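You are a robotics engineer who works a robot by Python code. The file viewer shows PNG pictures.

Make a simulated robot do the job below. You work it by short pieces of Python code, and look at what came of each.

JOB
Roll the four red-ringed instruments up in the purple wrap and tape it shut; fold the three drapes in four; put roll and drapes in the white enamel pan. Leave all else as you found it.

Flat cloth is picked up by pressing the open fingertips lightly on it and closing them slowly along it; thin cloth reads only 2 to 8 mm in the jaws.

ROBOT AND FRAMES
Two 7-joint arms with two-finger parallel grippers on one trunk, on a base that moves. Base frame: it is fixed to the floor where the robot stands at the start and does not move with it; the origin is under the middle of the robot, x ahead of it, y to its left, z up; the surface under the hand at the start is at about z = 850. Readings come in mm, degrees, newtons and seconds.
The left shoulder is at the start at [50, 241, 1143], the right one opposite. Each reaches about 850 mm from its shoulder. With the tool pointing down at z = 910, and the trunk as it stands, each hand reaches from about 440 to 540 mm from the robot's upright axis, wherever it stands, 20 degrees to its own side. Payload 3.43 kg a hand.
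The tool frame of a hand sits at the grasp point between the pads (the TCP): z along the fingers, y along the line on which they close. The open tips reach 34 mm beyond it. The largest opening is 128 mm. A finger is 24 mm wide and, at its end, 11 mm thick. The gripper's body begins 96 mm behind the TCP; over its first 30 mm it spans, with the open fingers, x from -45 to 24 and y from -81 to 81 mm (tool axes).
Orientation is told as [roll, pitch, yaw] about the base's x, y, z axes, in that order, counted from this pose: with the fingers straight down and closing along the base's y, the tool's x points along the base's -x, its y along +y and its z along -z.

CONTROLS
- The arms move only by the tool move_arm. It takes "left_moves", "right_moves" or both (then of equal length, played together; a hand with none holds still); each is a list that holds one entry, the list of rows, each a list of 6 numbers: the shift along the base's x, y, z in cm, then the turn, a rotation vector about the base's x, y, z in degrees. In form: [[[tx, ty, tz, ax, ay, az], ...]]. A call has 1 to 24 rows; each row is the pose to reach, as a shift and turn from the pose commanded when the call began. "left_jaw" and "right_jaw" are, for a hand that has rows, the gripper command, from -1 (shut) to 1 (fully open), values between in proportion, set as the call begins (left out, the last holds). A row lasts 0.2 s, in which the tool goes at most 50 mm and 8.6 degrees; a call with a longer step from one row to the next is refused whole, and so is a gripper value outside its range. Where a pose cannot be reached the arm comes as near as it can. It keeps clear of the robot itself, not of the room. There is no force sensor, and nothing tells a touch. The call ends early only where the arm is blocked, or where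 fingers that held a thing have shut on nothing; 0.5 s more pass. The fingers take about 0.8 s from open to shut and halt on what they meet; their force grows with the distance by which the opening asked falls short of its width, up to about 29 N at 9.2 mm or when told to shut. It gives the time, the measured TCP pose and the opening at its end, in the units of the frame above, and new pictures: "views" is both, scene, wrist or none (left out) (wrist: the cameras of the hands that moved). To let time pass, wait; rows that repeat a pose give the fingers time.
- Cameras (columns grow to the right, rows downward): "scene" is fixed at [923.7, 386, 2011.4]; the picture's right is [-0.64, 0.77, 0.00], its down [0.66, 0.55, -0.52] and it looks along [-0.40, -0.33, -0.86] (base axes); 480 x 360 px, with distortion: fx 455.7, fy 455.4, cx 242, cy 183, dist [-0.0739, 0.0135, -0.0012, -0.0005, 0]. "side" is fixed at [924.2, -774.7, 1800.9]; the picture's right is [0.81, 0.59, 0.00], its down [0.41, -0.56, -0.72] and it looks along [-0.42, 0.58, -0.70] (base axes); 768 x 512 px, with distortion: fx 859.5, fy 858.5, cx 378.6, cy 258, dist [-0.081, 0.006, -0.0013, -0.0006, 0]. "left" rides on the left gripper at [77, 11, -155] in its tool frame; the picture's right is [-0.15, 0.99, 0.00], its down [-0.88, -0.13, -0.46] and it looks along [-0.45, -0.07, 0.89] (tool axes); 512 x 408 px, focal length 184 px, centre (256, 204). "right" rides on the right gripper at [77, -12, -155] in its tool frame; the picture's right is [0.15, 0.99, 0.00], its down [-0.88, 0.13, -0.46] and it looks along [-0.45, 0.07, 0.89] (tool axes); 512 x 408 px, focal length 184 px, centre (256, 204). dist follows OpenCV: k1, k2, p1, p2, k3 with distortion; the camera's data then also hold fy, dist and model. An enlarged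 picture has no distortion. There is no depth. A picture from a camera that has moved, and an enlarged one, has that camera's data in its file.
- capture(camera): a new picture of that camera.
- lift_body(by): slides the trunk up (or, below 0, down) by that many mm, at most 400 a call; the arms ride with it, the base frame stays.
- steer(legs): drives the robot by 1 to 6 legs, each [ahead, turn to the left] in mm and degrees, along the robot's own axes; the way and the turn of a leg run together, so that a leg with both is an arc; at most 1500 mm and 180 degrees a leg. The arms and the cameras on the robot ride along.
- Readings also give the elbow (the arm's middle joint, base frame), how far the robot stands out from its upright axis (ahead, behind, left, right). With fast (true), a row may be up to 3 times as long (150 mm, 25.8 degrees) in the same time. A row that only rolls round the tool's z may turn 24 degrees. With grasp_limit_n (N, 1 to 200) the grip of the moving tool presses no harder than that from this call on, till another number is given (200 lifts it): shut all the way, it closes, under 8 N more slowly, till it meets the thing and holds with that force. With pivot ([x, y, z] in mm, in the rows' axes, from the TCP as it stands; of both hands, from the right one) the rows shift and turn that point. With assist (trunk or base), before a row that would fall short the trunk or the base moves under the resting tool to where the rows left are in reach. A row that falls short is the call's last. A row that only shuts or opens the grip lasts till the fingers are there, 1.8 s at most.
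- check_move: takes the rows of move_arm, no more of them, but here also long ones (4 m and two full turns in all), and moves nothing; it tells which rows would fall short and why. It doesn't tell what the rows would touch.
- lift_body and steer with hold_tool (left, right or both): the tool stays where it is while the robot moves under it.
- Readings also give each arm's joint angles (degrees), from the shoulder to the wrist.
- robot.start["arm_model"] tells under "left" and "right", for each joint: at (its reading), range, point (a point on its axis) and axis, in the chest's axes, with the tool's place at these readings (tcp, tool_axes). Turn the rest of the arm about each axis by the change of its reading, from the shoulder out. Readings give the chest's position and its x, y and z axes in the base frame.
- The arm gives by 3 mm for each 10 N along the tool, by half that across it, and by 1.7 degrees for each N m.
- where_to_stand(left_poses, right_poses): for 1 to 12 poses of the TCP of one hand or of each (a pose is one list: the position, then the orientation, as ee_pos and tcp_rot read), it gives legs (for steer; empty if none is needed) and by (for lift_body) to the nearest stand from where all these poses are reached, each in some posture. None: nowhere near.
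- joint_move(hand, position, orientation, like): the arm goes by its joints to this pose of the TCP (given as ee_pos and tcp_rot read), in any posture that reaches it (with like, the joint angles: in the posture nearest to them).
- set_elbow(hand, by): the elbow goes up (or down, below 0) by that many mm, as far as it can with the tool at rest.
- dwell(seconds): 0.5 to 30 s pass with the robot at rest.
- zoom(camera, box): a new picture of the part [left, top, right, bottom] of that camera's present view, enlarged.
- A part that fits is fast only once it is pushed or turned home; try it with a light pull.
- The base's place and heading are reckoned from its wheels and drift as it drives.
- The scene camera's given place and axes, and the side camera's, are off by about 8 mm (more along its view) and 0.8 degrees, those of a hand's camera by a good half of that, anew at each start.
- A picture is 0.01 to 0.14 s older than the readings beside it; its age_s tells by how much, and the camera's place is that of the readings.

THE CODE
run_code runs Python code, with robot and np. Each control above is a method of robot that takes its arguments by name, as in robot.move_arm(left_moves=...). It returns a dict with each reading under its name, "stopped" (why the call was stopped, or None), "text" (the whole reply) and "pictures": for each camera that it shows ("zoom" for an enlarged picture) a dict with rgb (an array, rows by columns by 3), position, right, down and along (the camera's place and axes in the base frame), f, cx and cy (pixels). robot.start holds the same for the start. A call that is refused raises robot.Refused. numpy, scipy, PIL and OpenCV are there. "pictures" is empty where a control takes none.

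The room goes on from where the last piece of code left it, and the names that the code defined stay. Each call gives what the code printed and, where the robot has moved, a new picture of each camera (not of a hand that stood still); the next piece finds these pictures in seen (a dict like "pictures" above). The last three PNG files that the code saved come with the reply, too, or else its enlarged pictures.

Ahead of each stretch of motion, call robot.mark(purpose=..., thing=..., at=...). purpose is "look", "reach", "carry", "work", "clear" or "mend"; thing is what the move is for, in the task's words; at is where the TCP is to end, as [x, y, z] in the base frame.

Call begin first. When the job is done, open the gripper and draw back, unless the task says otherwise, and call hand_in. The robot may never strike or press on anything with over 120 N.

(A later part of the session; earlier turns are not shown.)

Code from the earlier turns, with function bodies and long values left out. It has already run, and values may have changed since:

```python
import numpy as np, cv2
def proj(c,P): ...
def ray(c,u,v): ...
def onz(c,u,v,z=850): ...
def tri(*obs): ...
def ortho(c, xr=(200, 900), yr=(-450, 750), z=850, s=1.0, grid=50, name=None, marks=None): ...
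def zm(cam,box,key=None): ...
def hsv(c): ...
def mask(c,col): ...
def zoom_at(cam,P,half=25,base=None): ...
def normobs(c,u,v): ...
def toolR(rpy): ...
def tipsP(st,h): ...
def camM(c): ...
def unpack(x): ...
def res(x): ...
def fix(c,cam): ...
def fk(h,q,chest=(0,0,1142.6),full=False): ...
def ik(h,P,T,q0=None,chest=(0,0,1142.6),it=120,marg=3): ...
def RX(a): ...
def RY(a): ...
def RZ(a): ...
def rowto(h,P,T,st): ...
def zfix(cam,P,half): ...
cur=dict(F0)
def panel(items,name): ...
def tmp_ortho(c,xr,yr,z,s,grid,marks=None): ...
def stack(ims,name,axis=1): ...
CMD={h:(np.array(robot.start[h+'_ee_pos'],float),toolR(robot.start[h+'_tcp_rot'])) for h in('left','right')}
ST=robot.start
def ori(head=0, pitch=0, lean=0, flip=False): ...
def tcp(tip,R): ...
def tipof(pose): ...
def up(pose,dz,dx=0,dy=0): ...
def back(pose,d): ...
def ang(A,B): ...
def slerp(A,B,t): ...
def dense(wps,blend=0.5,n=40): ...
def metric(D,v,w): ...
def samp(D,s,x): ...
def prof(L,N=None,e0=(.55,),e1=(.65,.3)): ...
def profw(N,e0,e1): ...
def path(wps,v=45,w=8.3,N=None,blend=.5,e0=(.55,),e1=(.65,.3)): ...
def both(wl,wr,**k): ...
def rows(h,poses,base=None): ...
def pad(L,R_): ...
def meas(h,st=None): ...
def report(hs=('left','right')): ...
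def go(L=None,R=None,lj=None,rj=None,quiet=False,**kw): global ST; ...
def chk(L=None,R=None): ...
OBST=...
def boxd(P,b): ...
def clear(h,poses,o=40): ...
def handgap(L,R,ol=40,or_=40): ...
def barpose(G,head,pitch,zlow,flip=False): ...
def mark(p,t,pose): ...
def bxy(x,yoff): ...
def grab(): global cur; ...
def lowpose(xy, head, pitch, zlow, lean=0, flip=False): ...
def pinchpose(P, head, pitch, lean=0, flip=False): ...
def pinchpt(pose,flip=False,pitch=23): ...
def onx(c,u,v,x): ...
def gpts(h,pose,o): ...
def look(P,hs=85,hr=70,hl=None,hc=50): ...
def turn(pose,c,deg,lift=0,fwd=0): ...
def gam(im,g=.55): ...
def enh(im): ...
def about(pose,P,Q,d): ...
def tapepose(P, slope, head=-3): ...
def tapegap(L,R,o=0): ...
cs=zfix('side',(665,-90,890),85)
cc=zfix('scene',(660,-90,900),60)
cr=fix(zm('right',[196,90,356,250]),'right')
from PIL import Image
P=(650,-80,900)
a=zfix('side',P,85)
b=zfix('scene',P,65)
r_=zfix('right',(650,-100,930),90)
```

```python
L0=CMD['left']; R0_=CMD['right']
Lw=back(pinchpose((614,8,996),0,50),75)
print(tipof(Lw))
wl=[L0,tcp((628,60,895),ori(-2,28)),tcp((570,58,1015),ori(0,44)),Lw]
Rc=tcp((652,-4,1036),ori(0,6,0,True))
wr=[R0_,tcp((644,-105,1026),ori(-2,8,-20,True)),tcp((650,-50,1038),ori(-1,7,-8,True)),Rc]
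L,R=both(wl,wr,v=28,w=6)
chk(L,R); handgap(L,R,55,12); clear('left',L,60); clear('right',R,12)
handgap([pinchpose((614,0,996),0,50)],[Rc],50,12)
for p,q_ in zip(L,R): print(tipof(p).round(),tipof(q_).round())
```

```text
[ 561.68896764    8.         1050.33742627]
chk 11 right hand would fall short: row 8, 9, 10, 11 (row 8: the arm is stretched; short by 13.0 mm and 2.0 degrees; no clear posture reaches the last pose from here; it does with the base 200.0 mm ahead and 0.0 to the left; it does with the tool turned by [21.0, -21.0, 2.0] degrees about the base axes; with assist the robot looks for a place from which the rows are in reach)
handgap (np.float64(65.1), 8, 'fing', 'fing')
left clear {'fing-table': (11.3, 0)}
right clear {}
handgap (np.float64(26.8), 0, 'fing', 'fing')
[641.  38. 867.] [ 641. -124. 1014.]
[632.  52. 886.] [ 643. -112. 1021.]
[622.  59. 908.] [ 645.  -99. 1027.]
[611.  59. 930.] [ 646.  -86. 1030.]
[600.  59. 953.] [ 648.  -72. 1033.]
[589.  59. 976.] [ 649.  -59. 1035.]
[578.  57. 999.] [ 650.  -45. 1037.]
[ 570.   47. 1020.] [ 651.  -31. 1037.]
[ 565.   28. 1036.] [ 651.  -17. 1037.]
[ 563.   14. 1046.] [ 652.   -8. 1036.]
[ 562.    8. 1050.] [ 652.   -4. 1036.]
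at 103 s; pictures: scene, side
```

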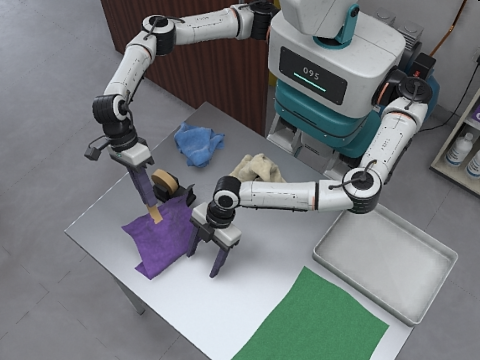

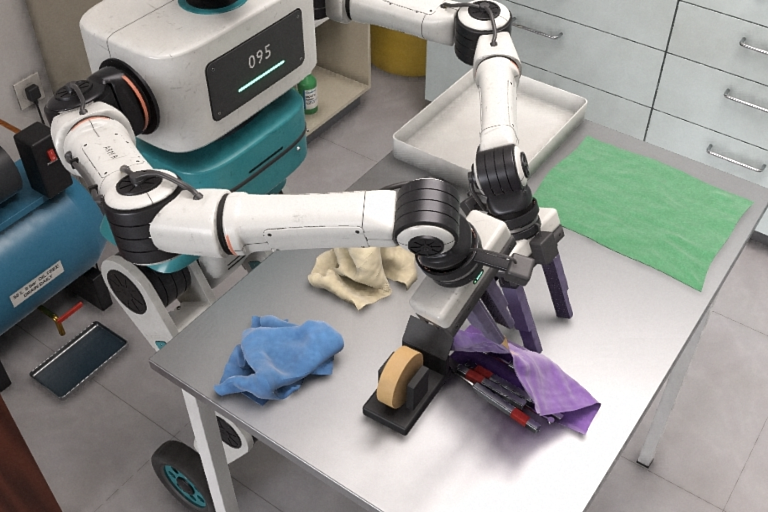

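```python
for x,y,p,l in [(642,-10,8,-10),(642,-10,10,-12),(645,-10,12,-10),(640,-10,8,-15),(640,-15,10,-5)]:
    Rc=tcp((x,y,1034),ori(0,p,l,True)); t_=robot.check_move(right_moves=[rows('right',[Rc])])['text']; print(x,y,p,l,t_[:90])
    for pl,ll in [(55,10),(60,20)]:
        handgap([pinchpose((x-38,y+4,994),0,pl,ll)],[Rc],50,12)
```

```text
642 -10 8 -10 every row is in reach
handgap (np.float64(21.0), 0, 'fing', 'fing')
handgap (np.float64(18.5), 0, 'fing', 'fing')
642 -10 10 -12 every row is in reach
handgap (np.float64(20.3), 0, 'fing', 'fing')
handgap (np.float64(18.1), 0, 'fing', 'fing')
645 -10 12 -10 every row is in reach
handgap (np.float64(20.5), 0, 'fing', 'fing')
handgap (np.float64(18.2), 0, 'fing', 'fing')
640 -10 8 -15 every row is in reach
handgap (np.float64(20.0), 0, 'fing', 'fing')
handgap (np.float64(17.9), 0, 'fing', 'fing')
640 -15 10 -5 every row is in reach
handgap (np.float64(21.7), 0, 'fing', 'fing')
handgap (np.float64(19.0), 0, 'fing', 'fing')
at 103 s; pictures: scene, side
```

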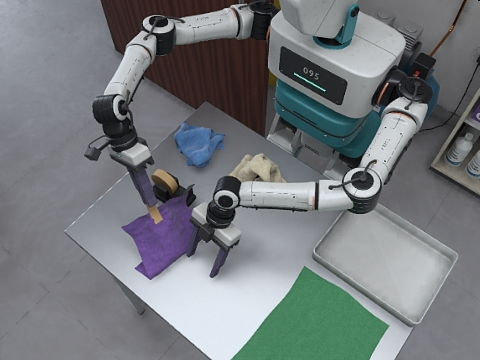

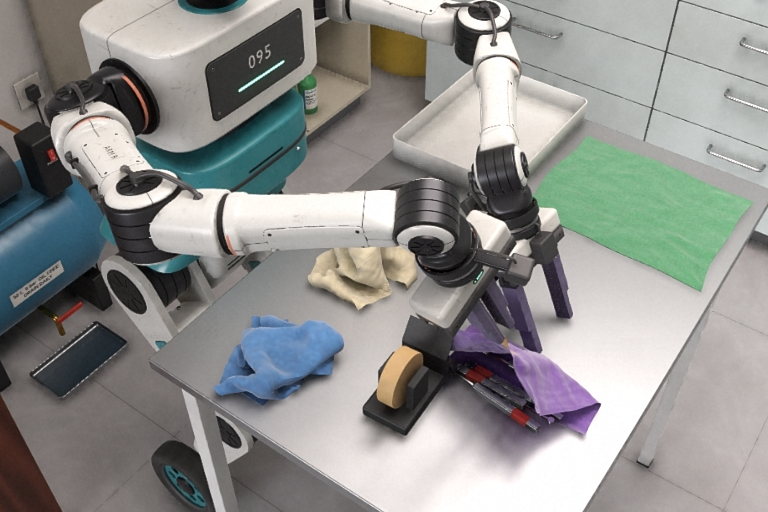

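```python
Lw=back(pinchpose((604,0,994),0,55,10),75)
wl=[L0,tcp((628,60,895),ori(-2,28)),tcp((570,58,1010),ori(0,46,5)),Lw]
Rc=tcp((642,-10,1036),ori(0,8,-10,True))
wr=[R0_,tcp((642,-105,1026),ori(-2,8,-21,True)),tcp((643,-55,1038),ori(-1,8,-14,True)),Rc]
L,R=both(wl,wr,v=28,w=6)
if 'every row' in chk(L,R):
    handgap(L,R,55,12)
    mark('mend','purple wrap: take over its edge to free the tape',Lw)
    go(L,R,lj=50)
    grab()
    P=(640,-20,960)
    Image.fromarray(zfix('side',P,90)['rgb']).save('a.png')
    stack([zfix('scene',P,60)['rgb'],zfix('right',(640,-10,1000),80)['rgb']],'b.png')
    Image.fromarray(zfix('left',(630,-10,1000),100)['rgb']).save('c.png')
```

```text
chk 10 every row is in reach
handgap (np.float64(64.6), 7, 'fing', 'fing')
t 105.5 rows 10 chest z 1142.3
  left tip [ 547.1    8.  1043.5] err [-0.  -0.5  0.8] 0.2 open 50.3 q [104, 21, -92, 118, -133, 87, -76]
  right tip [ 641.5  -10.9 1036.2] err [-0.6 -0.9  0.2] 0.2 open 11.5 q [108, -6, -98, 25, -70, 90, 32]
at 108 s; pictures: scene, right, left, side, a.png, b.png, c.png
```

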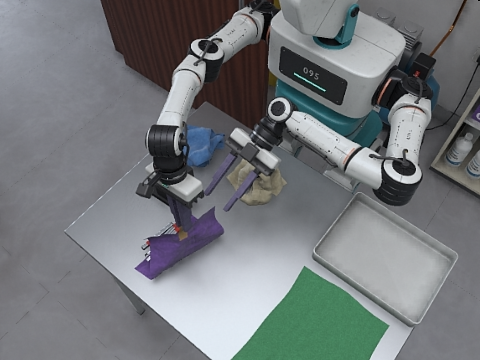

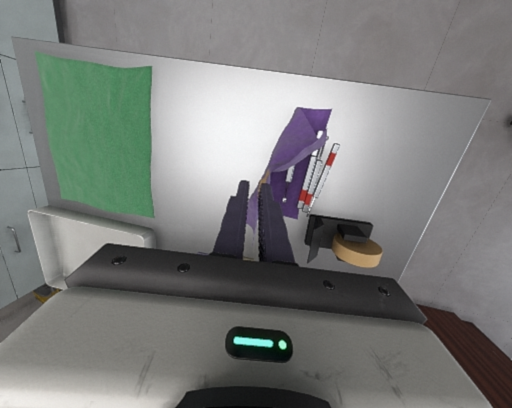

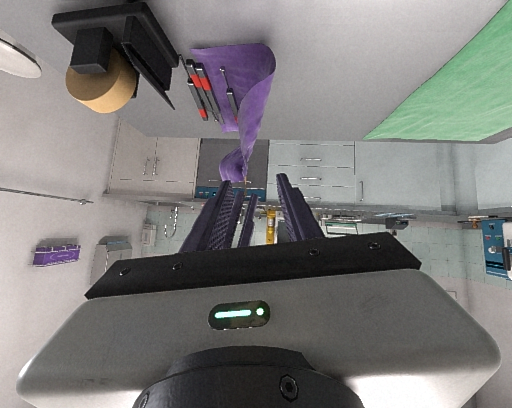

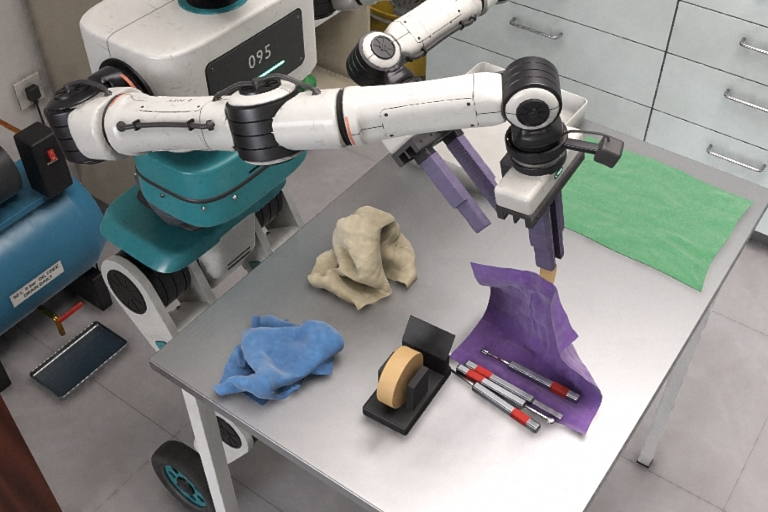

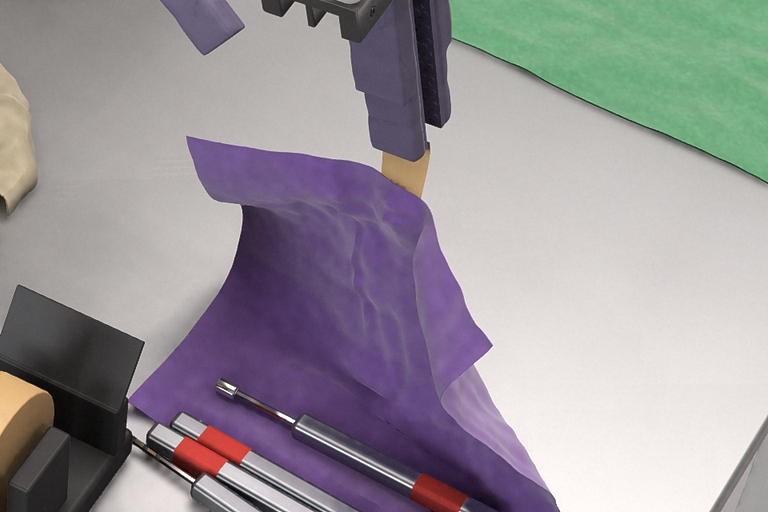

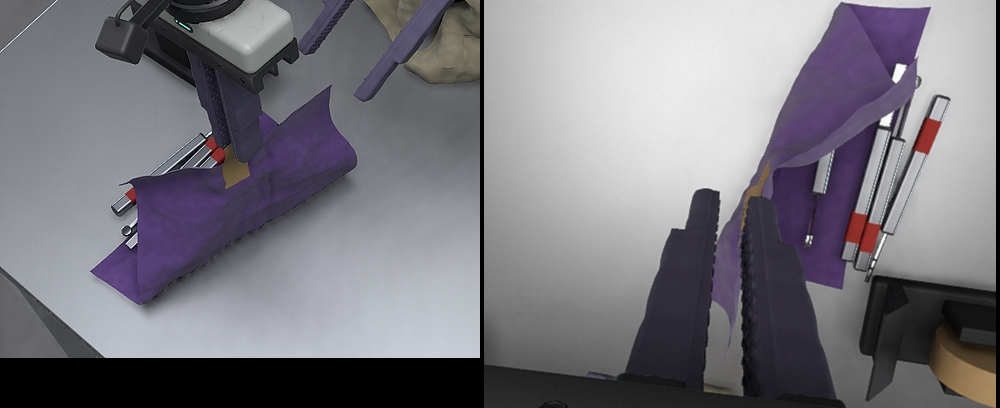

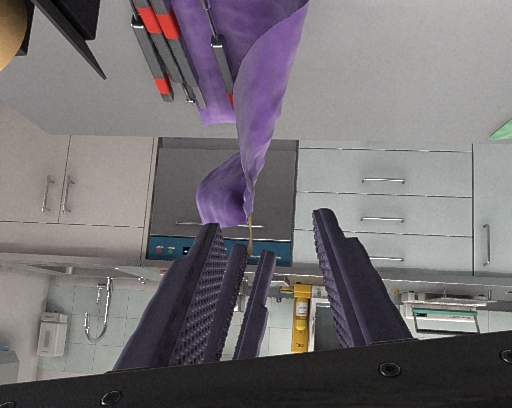

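```python
cs=zfix('side',(610,-15,1000),45); cc=zfix('scene',(610,-15,1000),32)
Image.fromarray(cs['rgb']).save('a.png'); Image.fromarray(cc['rgb']).resize((960,720),Image.LANCZOS).save('b.png'); print(cc['rgb'].shape, cs['rgb'].shape)
```

```text
(358, 480, 3) (512, 768, 3)
at 108 s; pictures: a.png, b.png
```

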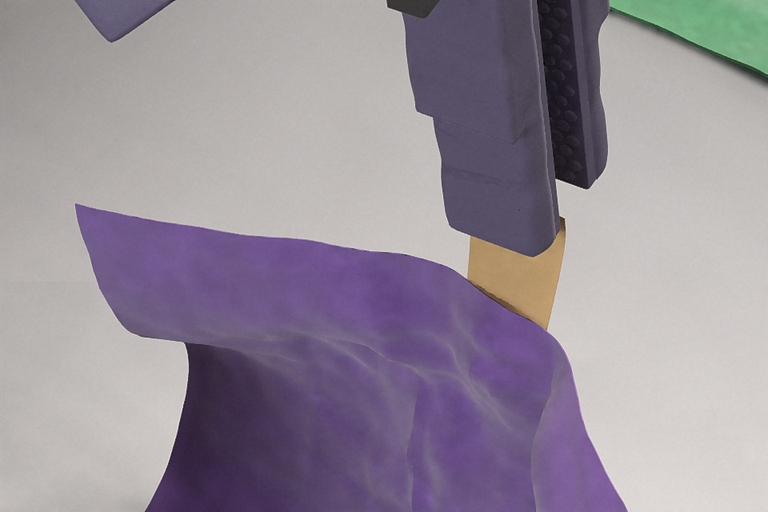

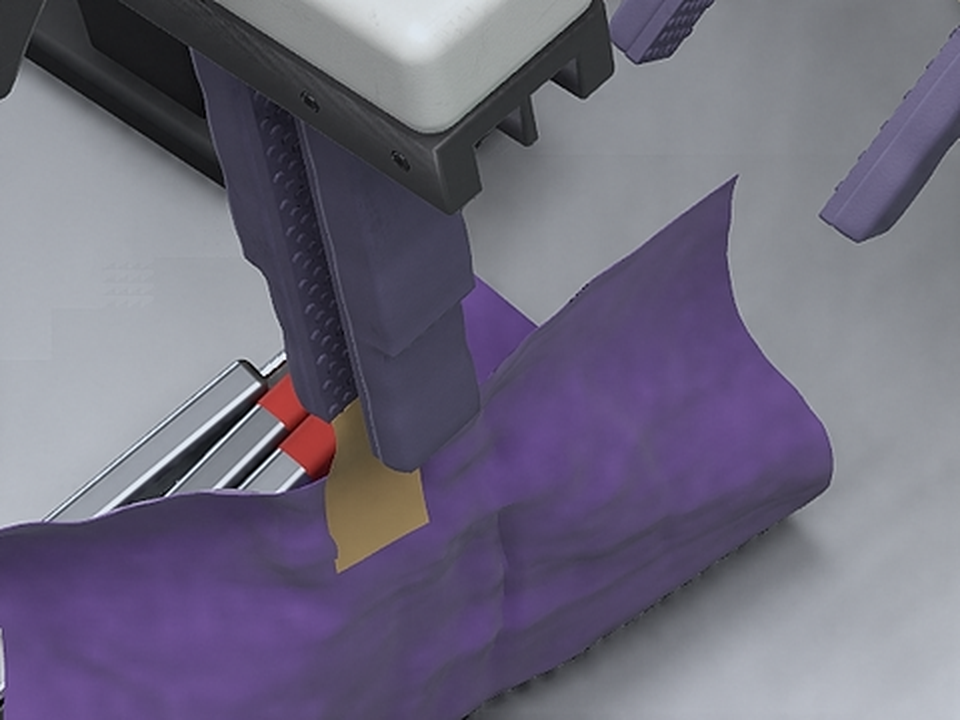

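```python
print('corner',tri((cs,76,205),(cc,737/2,176/2)))
print('tape far/edge',tri((cs,547,331),(cc,326/2,481/2)))
def ony(c,u,v,y):
    d=ray(c,u,v); return c['position']+(y-c['position'][1])/d[1]*d
ed=[(76,205),(180,228),(300,240),(370,251),(410,255),(468,278)]
sc_=[(737,176),(680,212),(620,260),(570,305),(530,335),(490,372),(478,395)]
S=np.vstack([np.linspace(sc_[i],sc_[i+1],20) for i in range(len(sc_)-1)])/2
for e in ed:
    best=min((tri((cs,*e),(cc,*s_)) for s_ in S),key=lambda r:r[1].sum()); print(e,best, ony(cs,*e,-12).round(1))
print(ony(cc,338/2,572/2,-8), ony(cc,428/2,521/2,-8))
```

```text
corner (array([527.5, -14.4, 969.6]), array([0.2, 0.2]))
tape far/edge (array([ 654.1,  -21.2, 1006.9]), array([0.3, 0.3]))
(76, 205) (array([527.5, -14.4, 969.6]), array([0.2, 0.2])) [526.  -12.  967.1]
(180, 228) (array([556.5, -15.9, 979.9]), array([0.1, 0.1])) [554.8 -12.  975.7]
(300, 240) (array([587.4, -14.3, 992.2]), array([0.1, 0.1])) [586.3 -12.  989.8]
(370, 251) (array([605. , -13.8, 998.4]), array([0.1, 0.1])) [604.3 -12.  996.5]
(410, 255) (array([ 614.3,  -12.1, 1001.2]), array([0., 0.])) [ 614.3  -12.  1001. ]
(468, 278) (array([ 623. ,  -10.2, 1001.8]), array([5.8, 5.8])) [ 629.3  -12.  1002.2]
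[666.30972375  -8.         998.1995773 ] [640.17359856  -8.         979.52591517]
at 108 s; pictures: none, as the robot has not moved
```

```python
Lp=pinchpose((606,-14,980),0,55,8)
L=path([CMD['left'],back(Lp,35),Lp],v=25)
handgap(L,[CMD['right']],50,12)
if 'every row' in chk(L):
    mark('mend','purple wrap: pinch its edge beside the tape',Lp)
    go(L); go(lj=0,grasp_limit_n=20)
    grab(); look((625,-15,1000),45,60,70,35)
R=path([CMD['right'],tcp((642,-25,1026),ori(0,8,-5,True)),tcp((642,-46,1022),ori(0,8,0,True))],v=10,w=4)
chk(None,R); handgap([CMD['left']],R,2,60)
```

```text
handgap (np.float64(34.6), 5, 'fing', 'fing')
chk 6 every row is in reach
t 109.1 rows 6 chest z 1142.3
  left tip [611.  -13.2 986.3] err [ 0.4 -0.  -0.2] 0.1 open 50.3 q [98, 15, -99, 103, -140, 78, -79]
t 111.6 rows 1 chest z 1142.3
  left tip [611.  -13.2 986.1] err [ 0.4 -0.  -0.4] 0.1 open 1.9 q [98, 15, -99, 103, -140, 78, -79]
chk 5 every row is in reach
handgap (np.float64(26.5), 4, 'fing', 'fing')
at 112 s; pictures: scene, left, side, a.png, b.png
```

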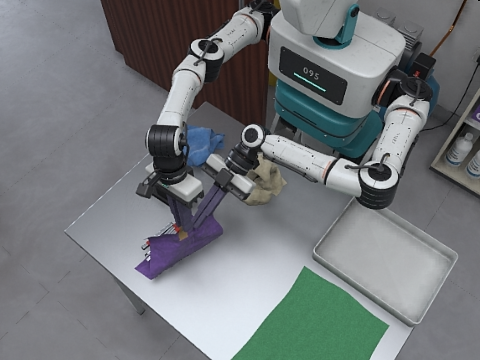

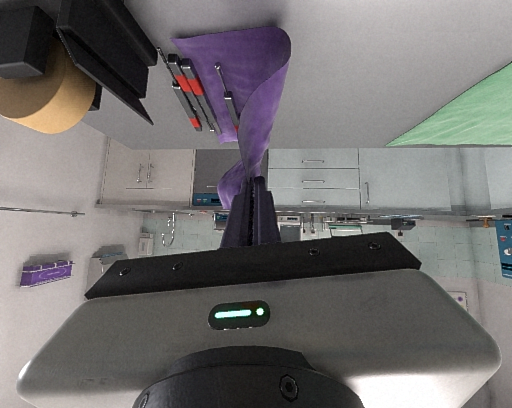

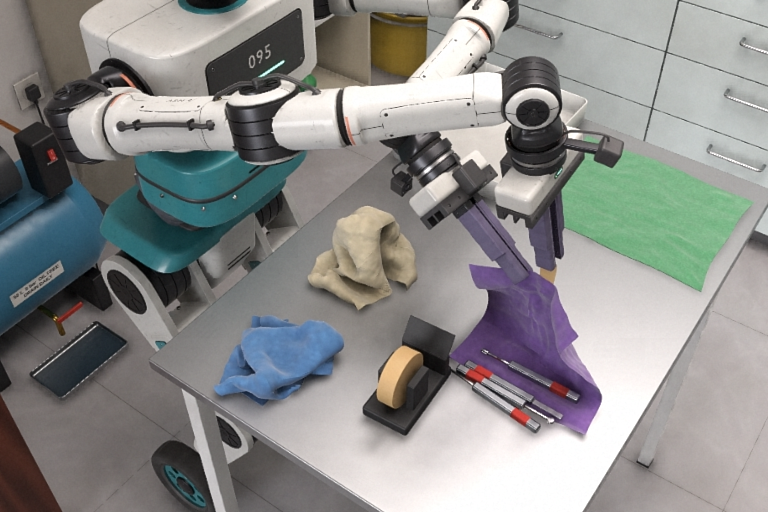

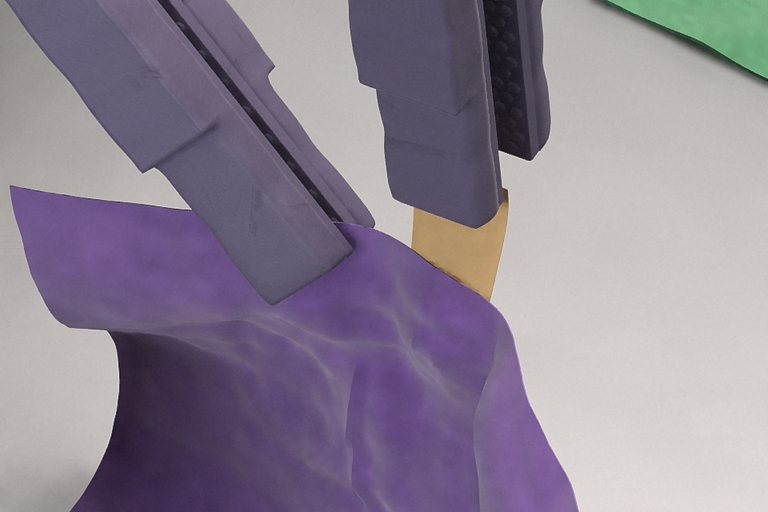

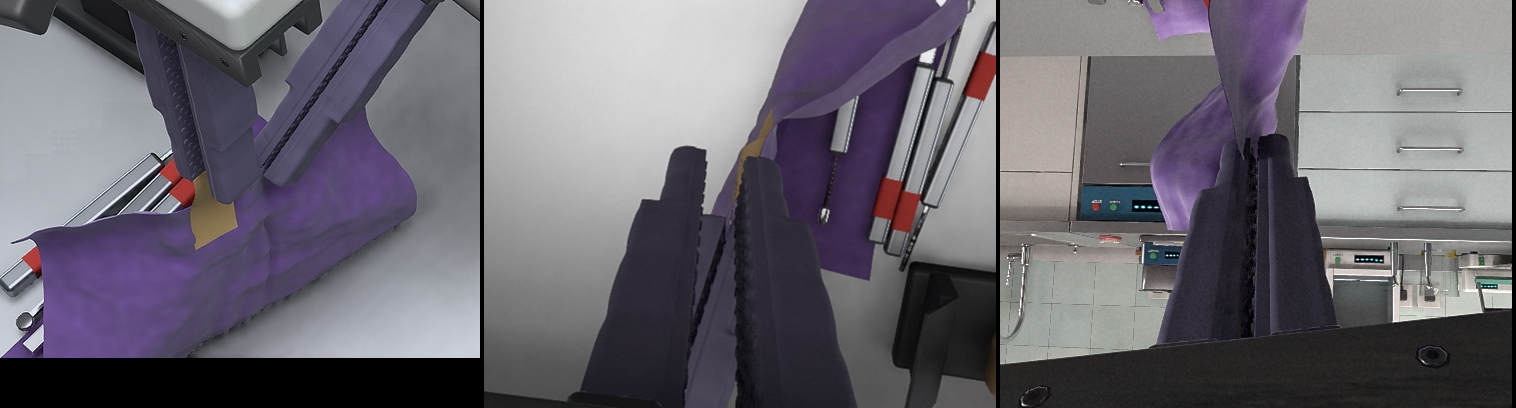

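```python
mark('mend','tape: peel the finger off its free end',R[-1])
go(None,R,rj=60)
grab(); look((635,-25,1000),50,70,70,35)
```

```text
t 113.1 rows 5 chest z 1142.3
  right tip [ 642.2  -45.8 1022.2] err [0.1 0.1 0.2] 0.2 open 60.3 q [108, -7, -102, 24, -74, 93, 31]
at 114 s; pictures: scene, right, side, a.png, b.png
```

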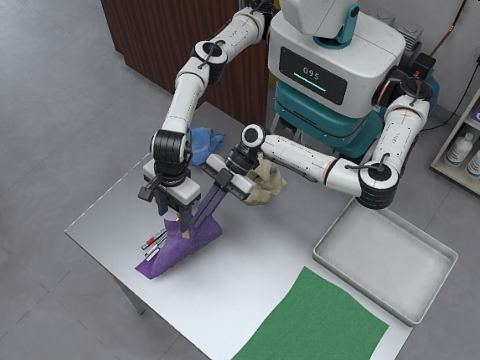

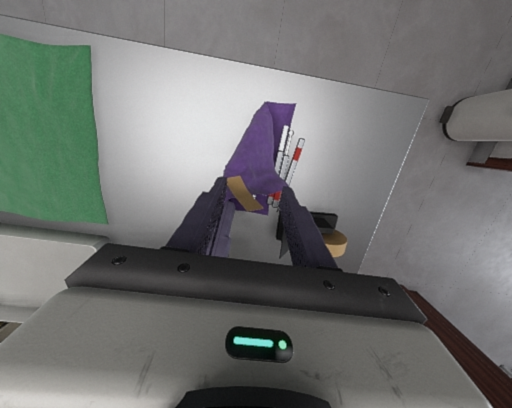

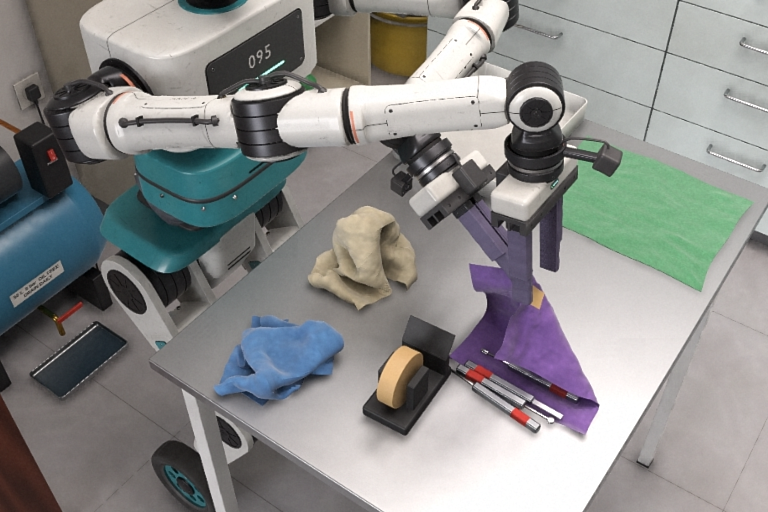

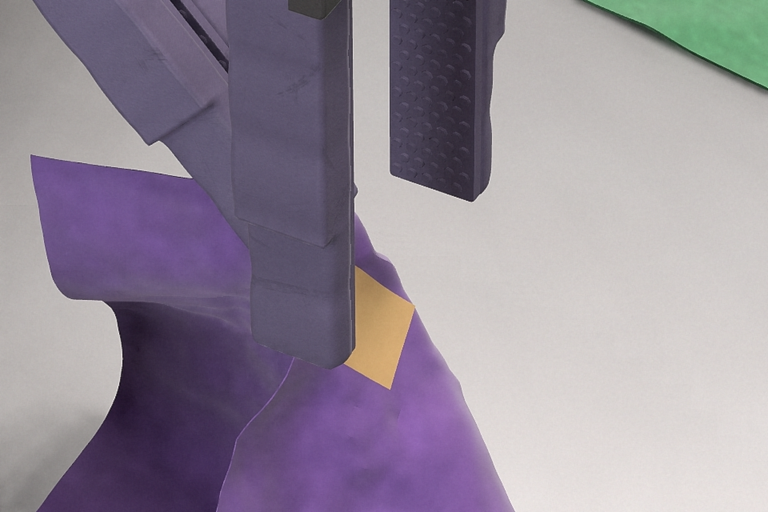

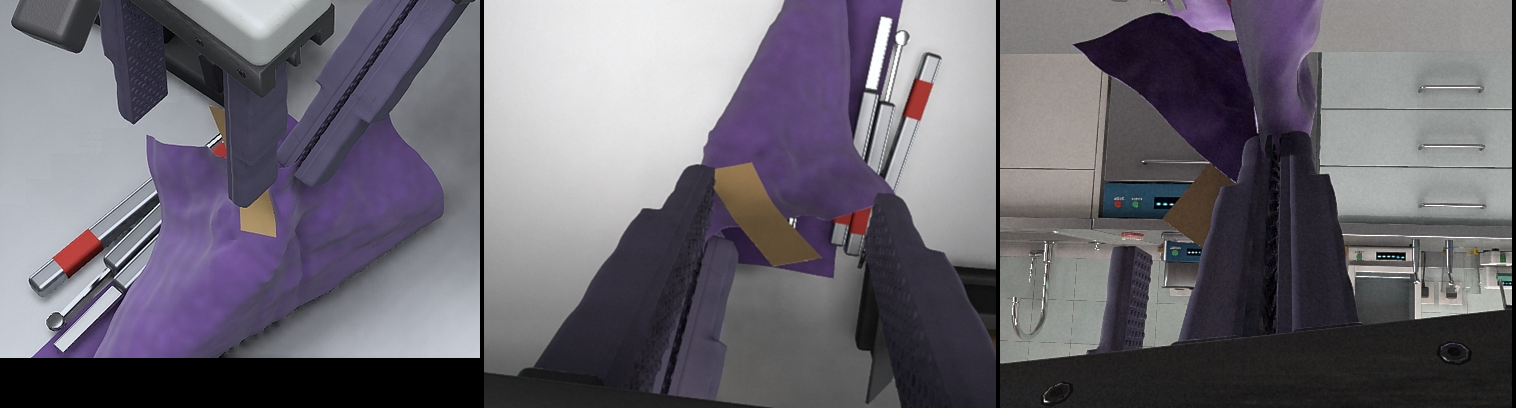

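```python
cs=zfix('side',(650,-40,930),85); cc=zfix('scene',(650,-40,940),50); cl=zfix('left',(660,-40,950),90)
Image.fromarray(cs['rgb']).save('a.png'); Image.fromarray(cc['rgb']).resize((960,720),Image.LANCZOS).save('b.png'); Image.fromarray(gam(cl['rgb'],.8)).save('c.png')
```

```text
at 114 s; pictures: a.png, b.png, c.png
```

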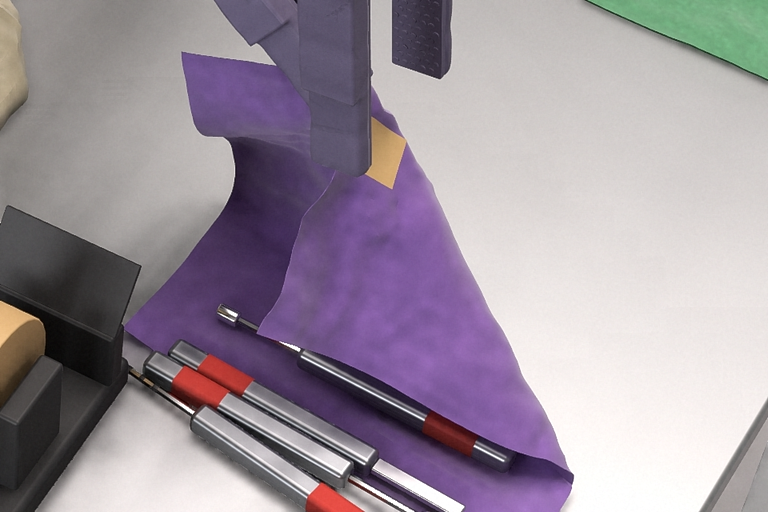

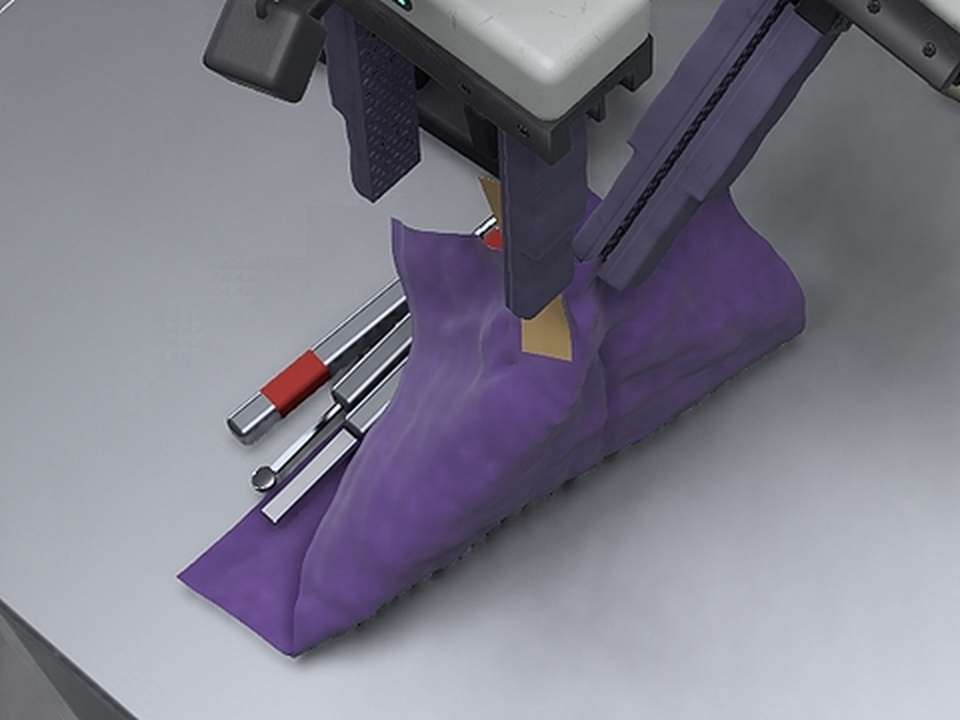

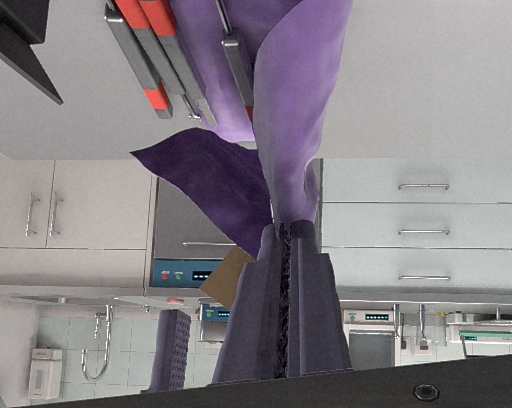

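```python
print('corner',tri((cs,258,334),(cc,392/2,218/2),(cl,131,153)))
print('tape end',tri((cc,479/2,179/2),(cl,199,289)))
print('tape inner corners',tri((cs,393,189),(cc,523/2,351/2)),tri((cs,406,140),(cc,572/2,360/2)))
print('bottom far',onz(cs,573,478,856),onz(cc,294/2,655/2,856), onz(cc,177/2,576/2,851), onz(cs,125,327,851))
```

```text
corner (array([ 627.5, -110.7,  929.3]), array([1.2, 0.5, 1.5]))
tape end (array([ 618.7,  -61.5, 1009.1]), array([0.3, 0.3]))
tape inner corners (array([643.6, -25.6, 956.6]), array([0.1, 0.1])) (array([638.1,  -5.5, 967.7]), array([0.3, 0.3]))
bottom far [759.92343098 -45.82836919 856.        ] [760.82681631 -48.33763259 856.        ] [ 765.58135729 -106.34389088  851.        ] [546.83075503 -85.85723334 851.        ]
at 114 s; pictures: none, as the robot has not moved
```

```python
Lf=pinchpose((628,146,884),0,35,52)
wl=[CMD['left'],pinchpose((614,20,978),8,42,25),pinchpose((624,85,945),8,35,42),Lf]
Rh=tcp((625,-92,1020),ori(0,18,0,True))
L=path(wl,v=42,w=8,e1=(.8,))
R=path([CMD['right'],up(CMD['right'],18,0,-8),Rh],v=30,N=len(L)+1)
L=[CMD['left']]+L
print(len(L),len(R))
if 'every row' in chk(L,R):
    clear('left',L,2); handgap(L,R,2,60)
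    mark('mend','purple wrap: lay it open again',Lf)
    go(L,R,rj=45)
    grab(); look((650,30,870),115,None,None,70)
```

```text
9 9
chk 9 every row is in reach
left clear {'fing-table': (22.8, 8), 'cam-pan': (18.2, 8)}
handgap (np.float64(29.7), 0, 'fing', 'fing')
t 116.4 rows 9 chest z 1142.5
  left tip [635.  150.4 886.3] err [ 0.4  0.7 -0.5] 0.2 open 1.9 q [71, 55, -85, 92, -74, 23, -145]
  right tip [ 625.3  -92.4 1020.5] err [ 0.2 -0.3  0.5] 0.2 open 45.5 q [114, 15, -106, 67, -79, 79, 50]
at 117 s; pictures: scene, right, left, side, a.png, b.png
```

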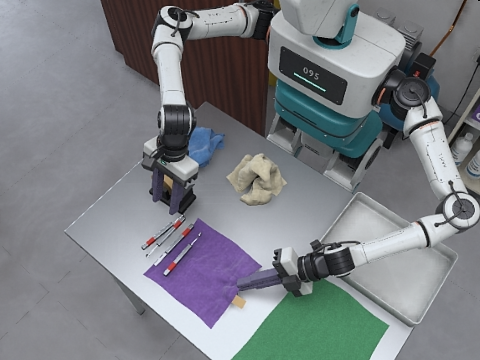

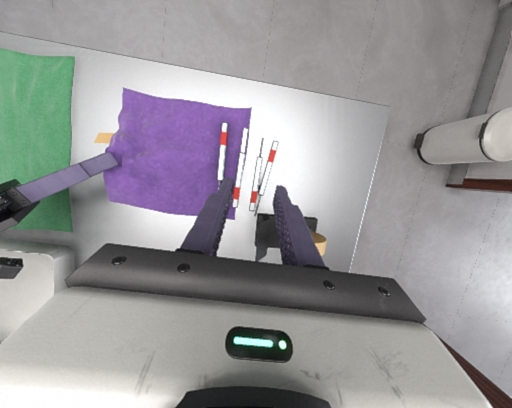

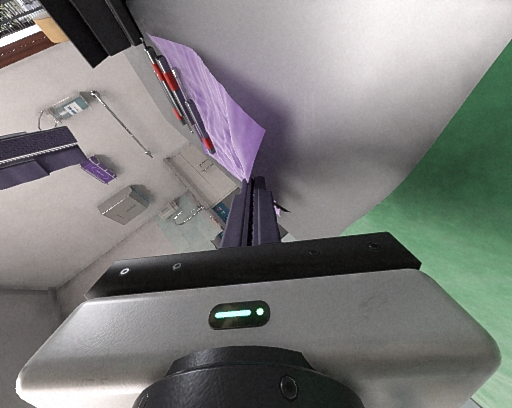

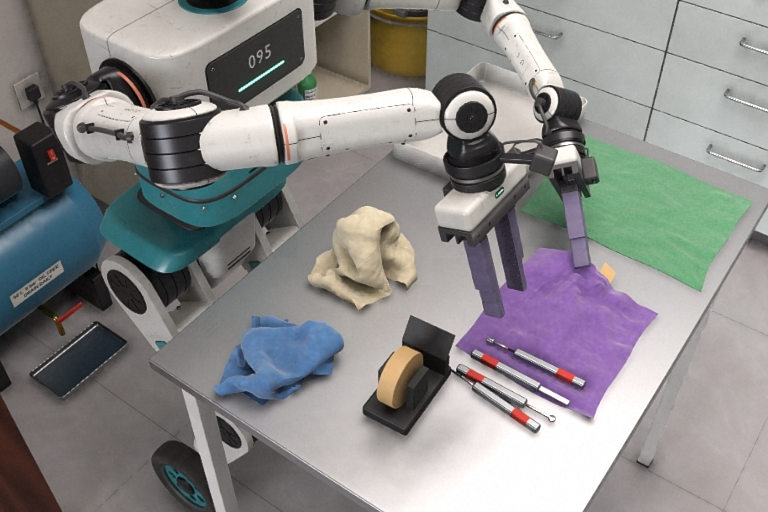

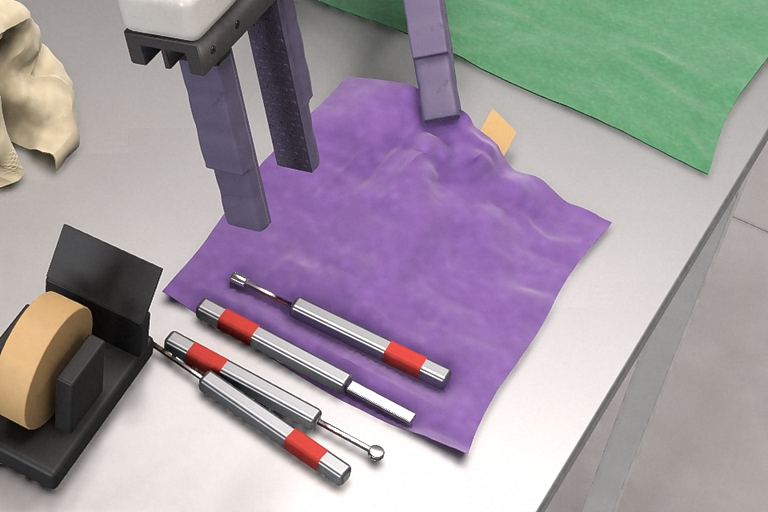

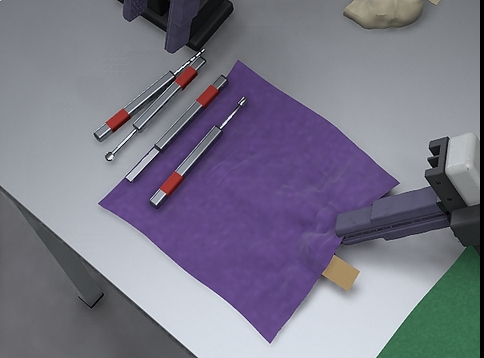

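```python
cs=zfix('side',(650,-75,858),62); cc=zfix('scene',(650,-75,858),38); cr=zfix('right',(650,-75,858),60)
a=tmp_ortho(cs,(530,780),(-150,0),862,3.2,20); b=tmp_ortho(cc,(530,780),(-150,0),862,3.2,20)
stack([a,b],'a.png')
cs2=zfix('side',(650,30,858),115); cc2=zfix('scene',(650,30,858),70)
a=tmp_ortho(cs2,(510,800),(-140,220),851.5,1.9,20); b=tmp_ortho(cc2,(510,800),(-140,220),851.5,1.9,20)
stack([a,b],'b.png')
Image.fromarray(cs['rgb']).save('c.png')
```

```text
at 117 s; pictures: _t.png, b.png, c.png
```

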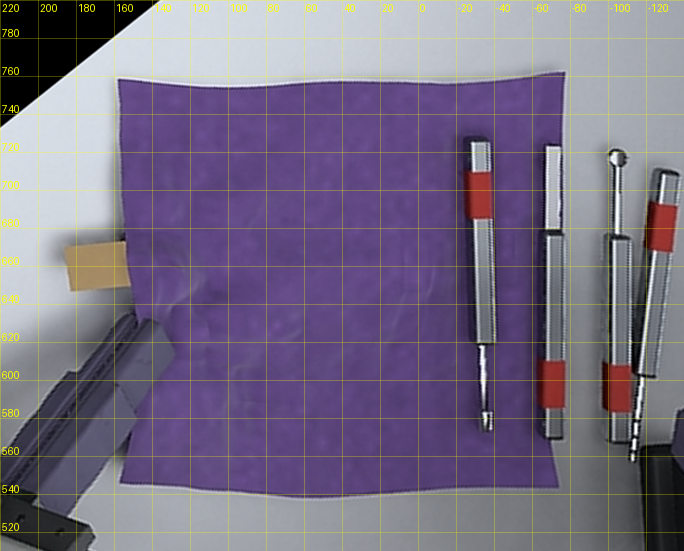

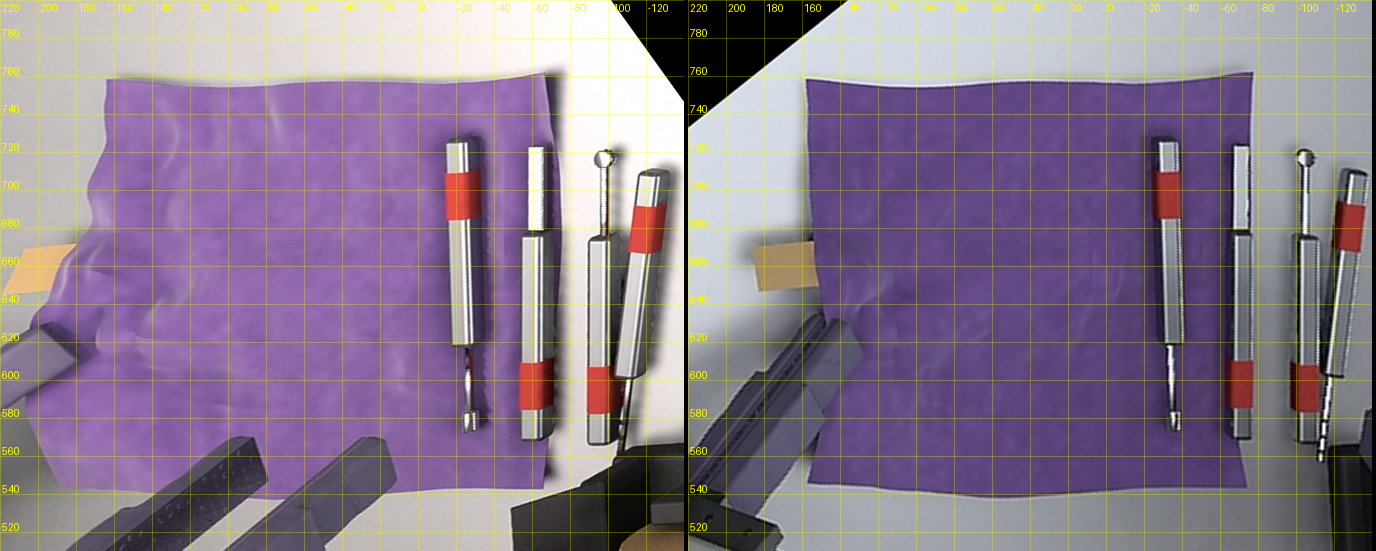

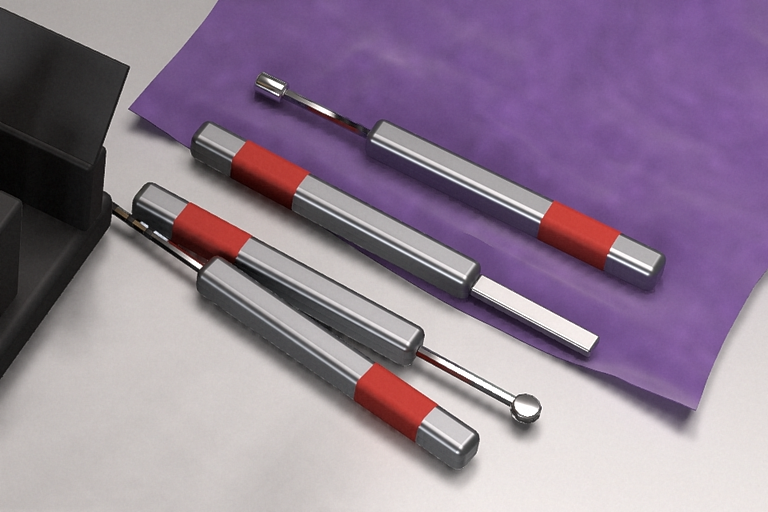

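View a.png

```text
The path a.png is not an absolute path, it should start with `/`. Maybe you meant /a.png?
```

```python
a=tmp_ortho(cs,(530,780),(-150,0),858,3.6,20); b=tmp_ortho(cc,(530,780),(-150,0),858,3.6,20); c_=tmp_ortho(cr,(530,780),(-150,0),858,3.6,20)
stack([a,b,c_],'d.png')
```

```text
at 117 s; pictures: _t.png, d.png
```

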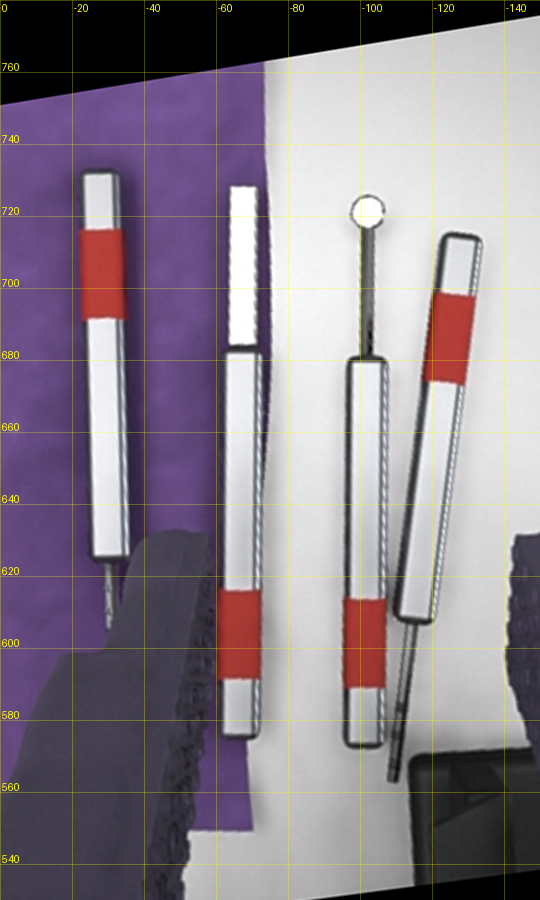

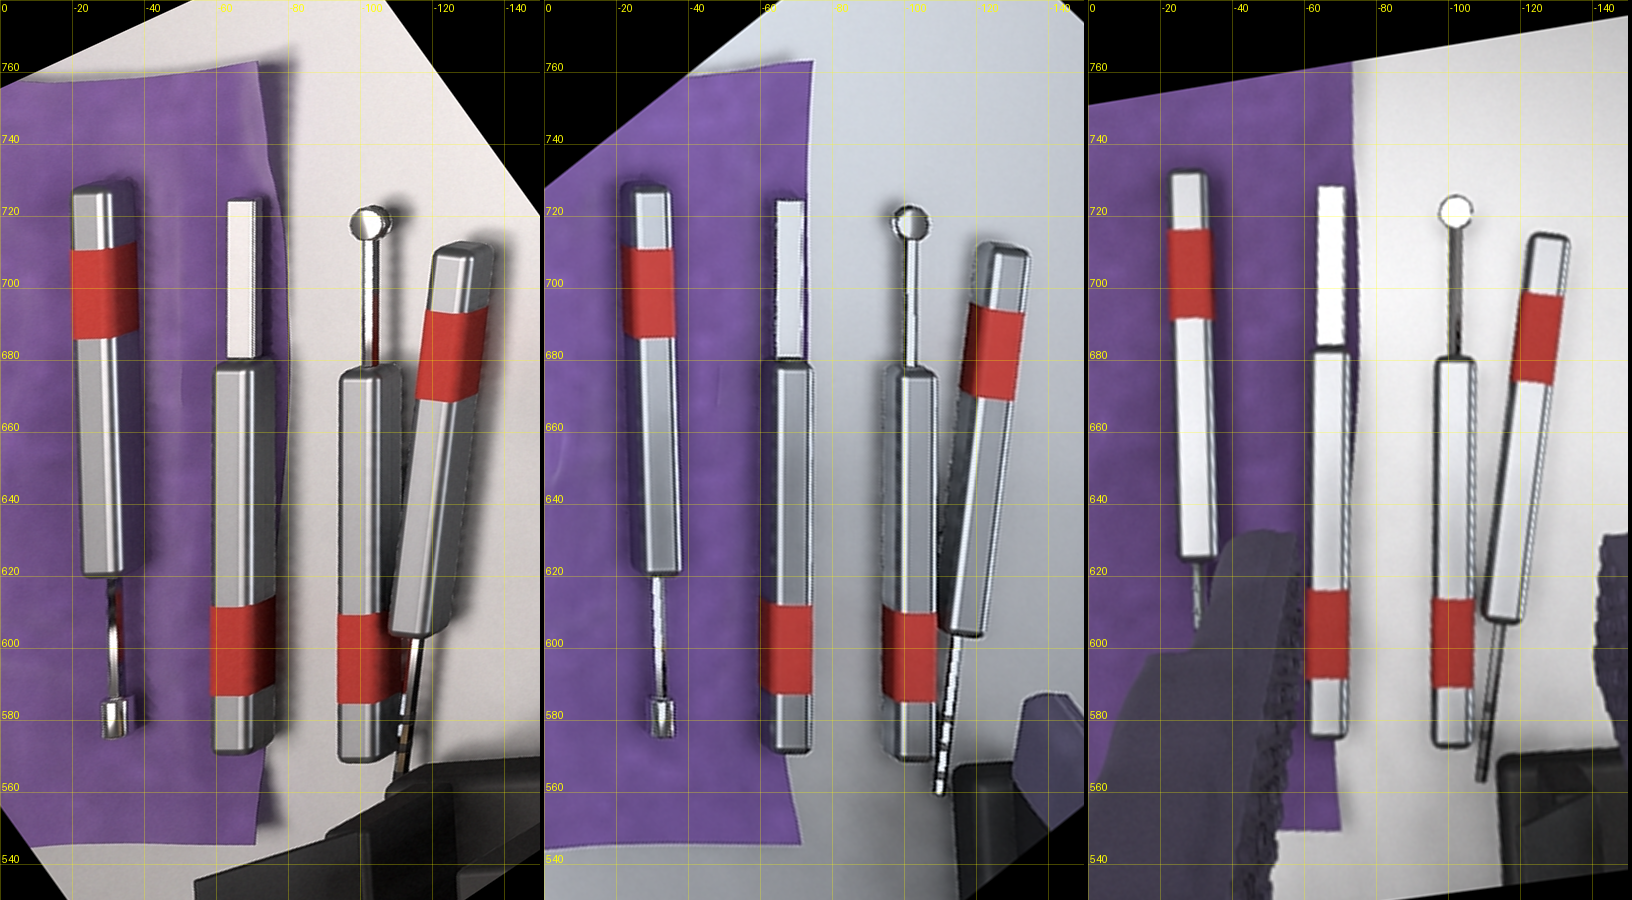

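```python
PIT=24
gA=barpose((671,-30.2),1.2,PIT,854.0,True); pA=barpose((662,31),0,PIT,854.6,True)
gD=barpose((630,-67.6),-0.3,PIT,857.3,True); pD=barpose((641,18.0),0,PIT,864.8,True)
gP=barpose((641,-114.0),-6.4,PIT,853.2,True); pP=barpose((651,24.6),0,PIT,867.6,True)
R1=path([CMD['right'],up(gA,50,-6),up(gA,20),gA],v=40)
R2=path([gA,up(gA,22),up(pA,22),pA],v=25)
for R in (R1,): chk(None,R); clear('right',R,24); handgap([CMD['left']],R,2,24)
chk(None,[pA,gD,pD,gP,pP]); handgap([CMD['left']],[pA,pD,pP],2,40); clear('right',[gD,gP],48)
```

```text
chk 7 every row is in reach
right clear {'fing-table': (3.7, 6)}
handgap (np.float64(120.4), 6, 'fing', 'body')
chk 5 every row is in reach
handgap (np.float64(71.3), 0, 'fing', 'fing')
right clear {'fing-table': (2.9, 1), 'fing-disp': (13.1, 0), 'body-disp': (8.1, 1)}
at 117 s; pictures: scene, side
```

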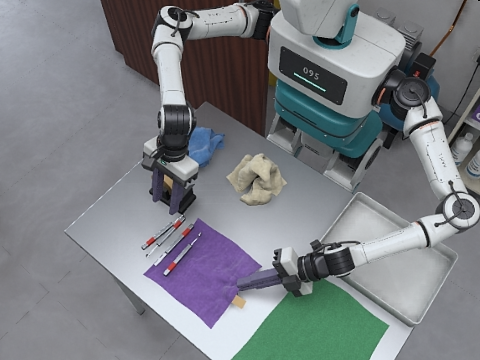

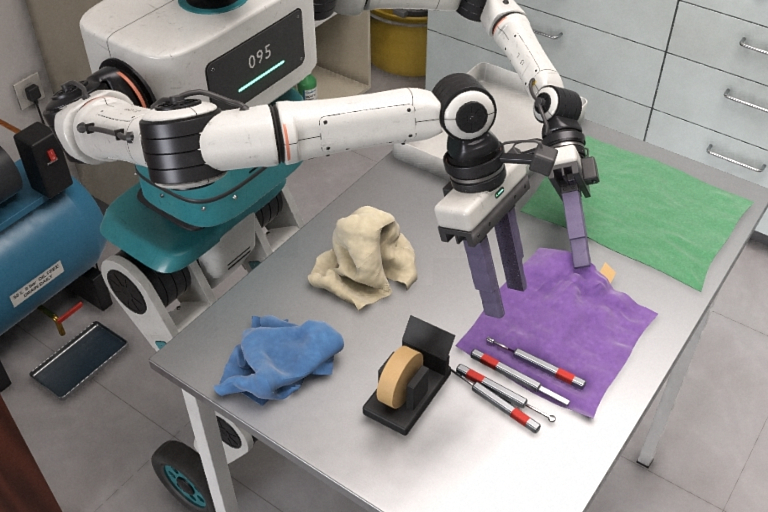

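```python
mark('mend','red-ringed instrument A: pick it up',gA)
go(None,R1,rj=25); go(rj=0,grasp_limit_n=16)
o=ST['right opening'] if 'right opening' in ST else None
print([k for k in ST.keys()])
mark('mend','red-ringed instrument A: lay it on the wrap',pA)
go(None,R2); go(rj=22)
R3=path([pA,up(pA,26),up(gD,26),gD],v=30)
mark('mend','red-ringed instrument D: pick it up',gD)
go(None,R3,rj=25)
grab(); look((650,-25,858),75,70,None,45)
```

```text
t 118.4 rows 7 chest z 1142.5
  right tip [676.6 -30.5 858.2] err [-0.3 -0.4 -0.6] 0.3 open 25.5 q [97, 3, -113, 55, -91, 61, 55]
t 119.8 rows 1 chest z 1142.5
  right tip [676.6 -30.4 859.1] err [-0.3 -0.3  0.3] 0.3 open 11.1 q [97, 3, -113, 55, -91, 61, 55]
['stopped', 'text', 'clock', 'left_ee_pos', 'left_tcp_rot', 'left_opening', 'left_joint angles', 'left_elbow', 'right_ee_pos', 'right_tcp_rot', 'right_opening', 'right_joint angles', 'right_elbow', "right joints allow a turn about the tool's z of", 'trunk travel left (down, up)', 'robot x, y, heading', 'stands out', 'chest position', 'chest axes', 'pictures']
t 121.4 rows 6 chest z 1142.5
  right tip [667.7  31.  859.2] err [-0.3  0.  -0.2] 0.3 open 11.1 q [95, -7, -112, 46, -91, 63, 57]
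t 122.2 rows 1 chest z 1142.5
  right tip [668.   30.6 859.2] err [ 0.  -0.3 -0.2] 0.1 open 22.2 q [95, -8, -112, 46, -91, 64, 57]
t 124.0 rows 7 chest z 1142.5
  right tip [635.7 -68.3 861.5] err [-0.3 -0.6 -0.6] 0.3 open 25.2 q [102, 13, -116, 75, -95, 60, 66]
at 124 s; pictures: scene, right, side, a.png, b.png
```

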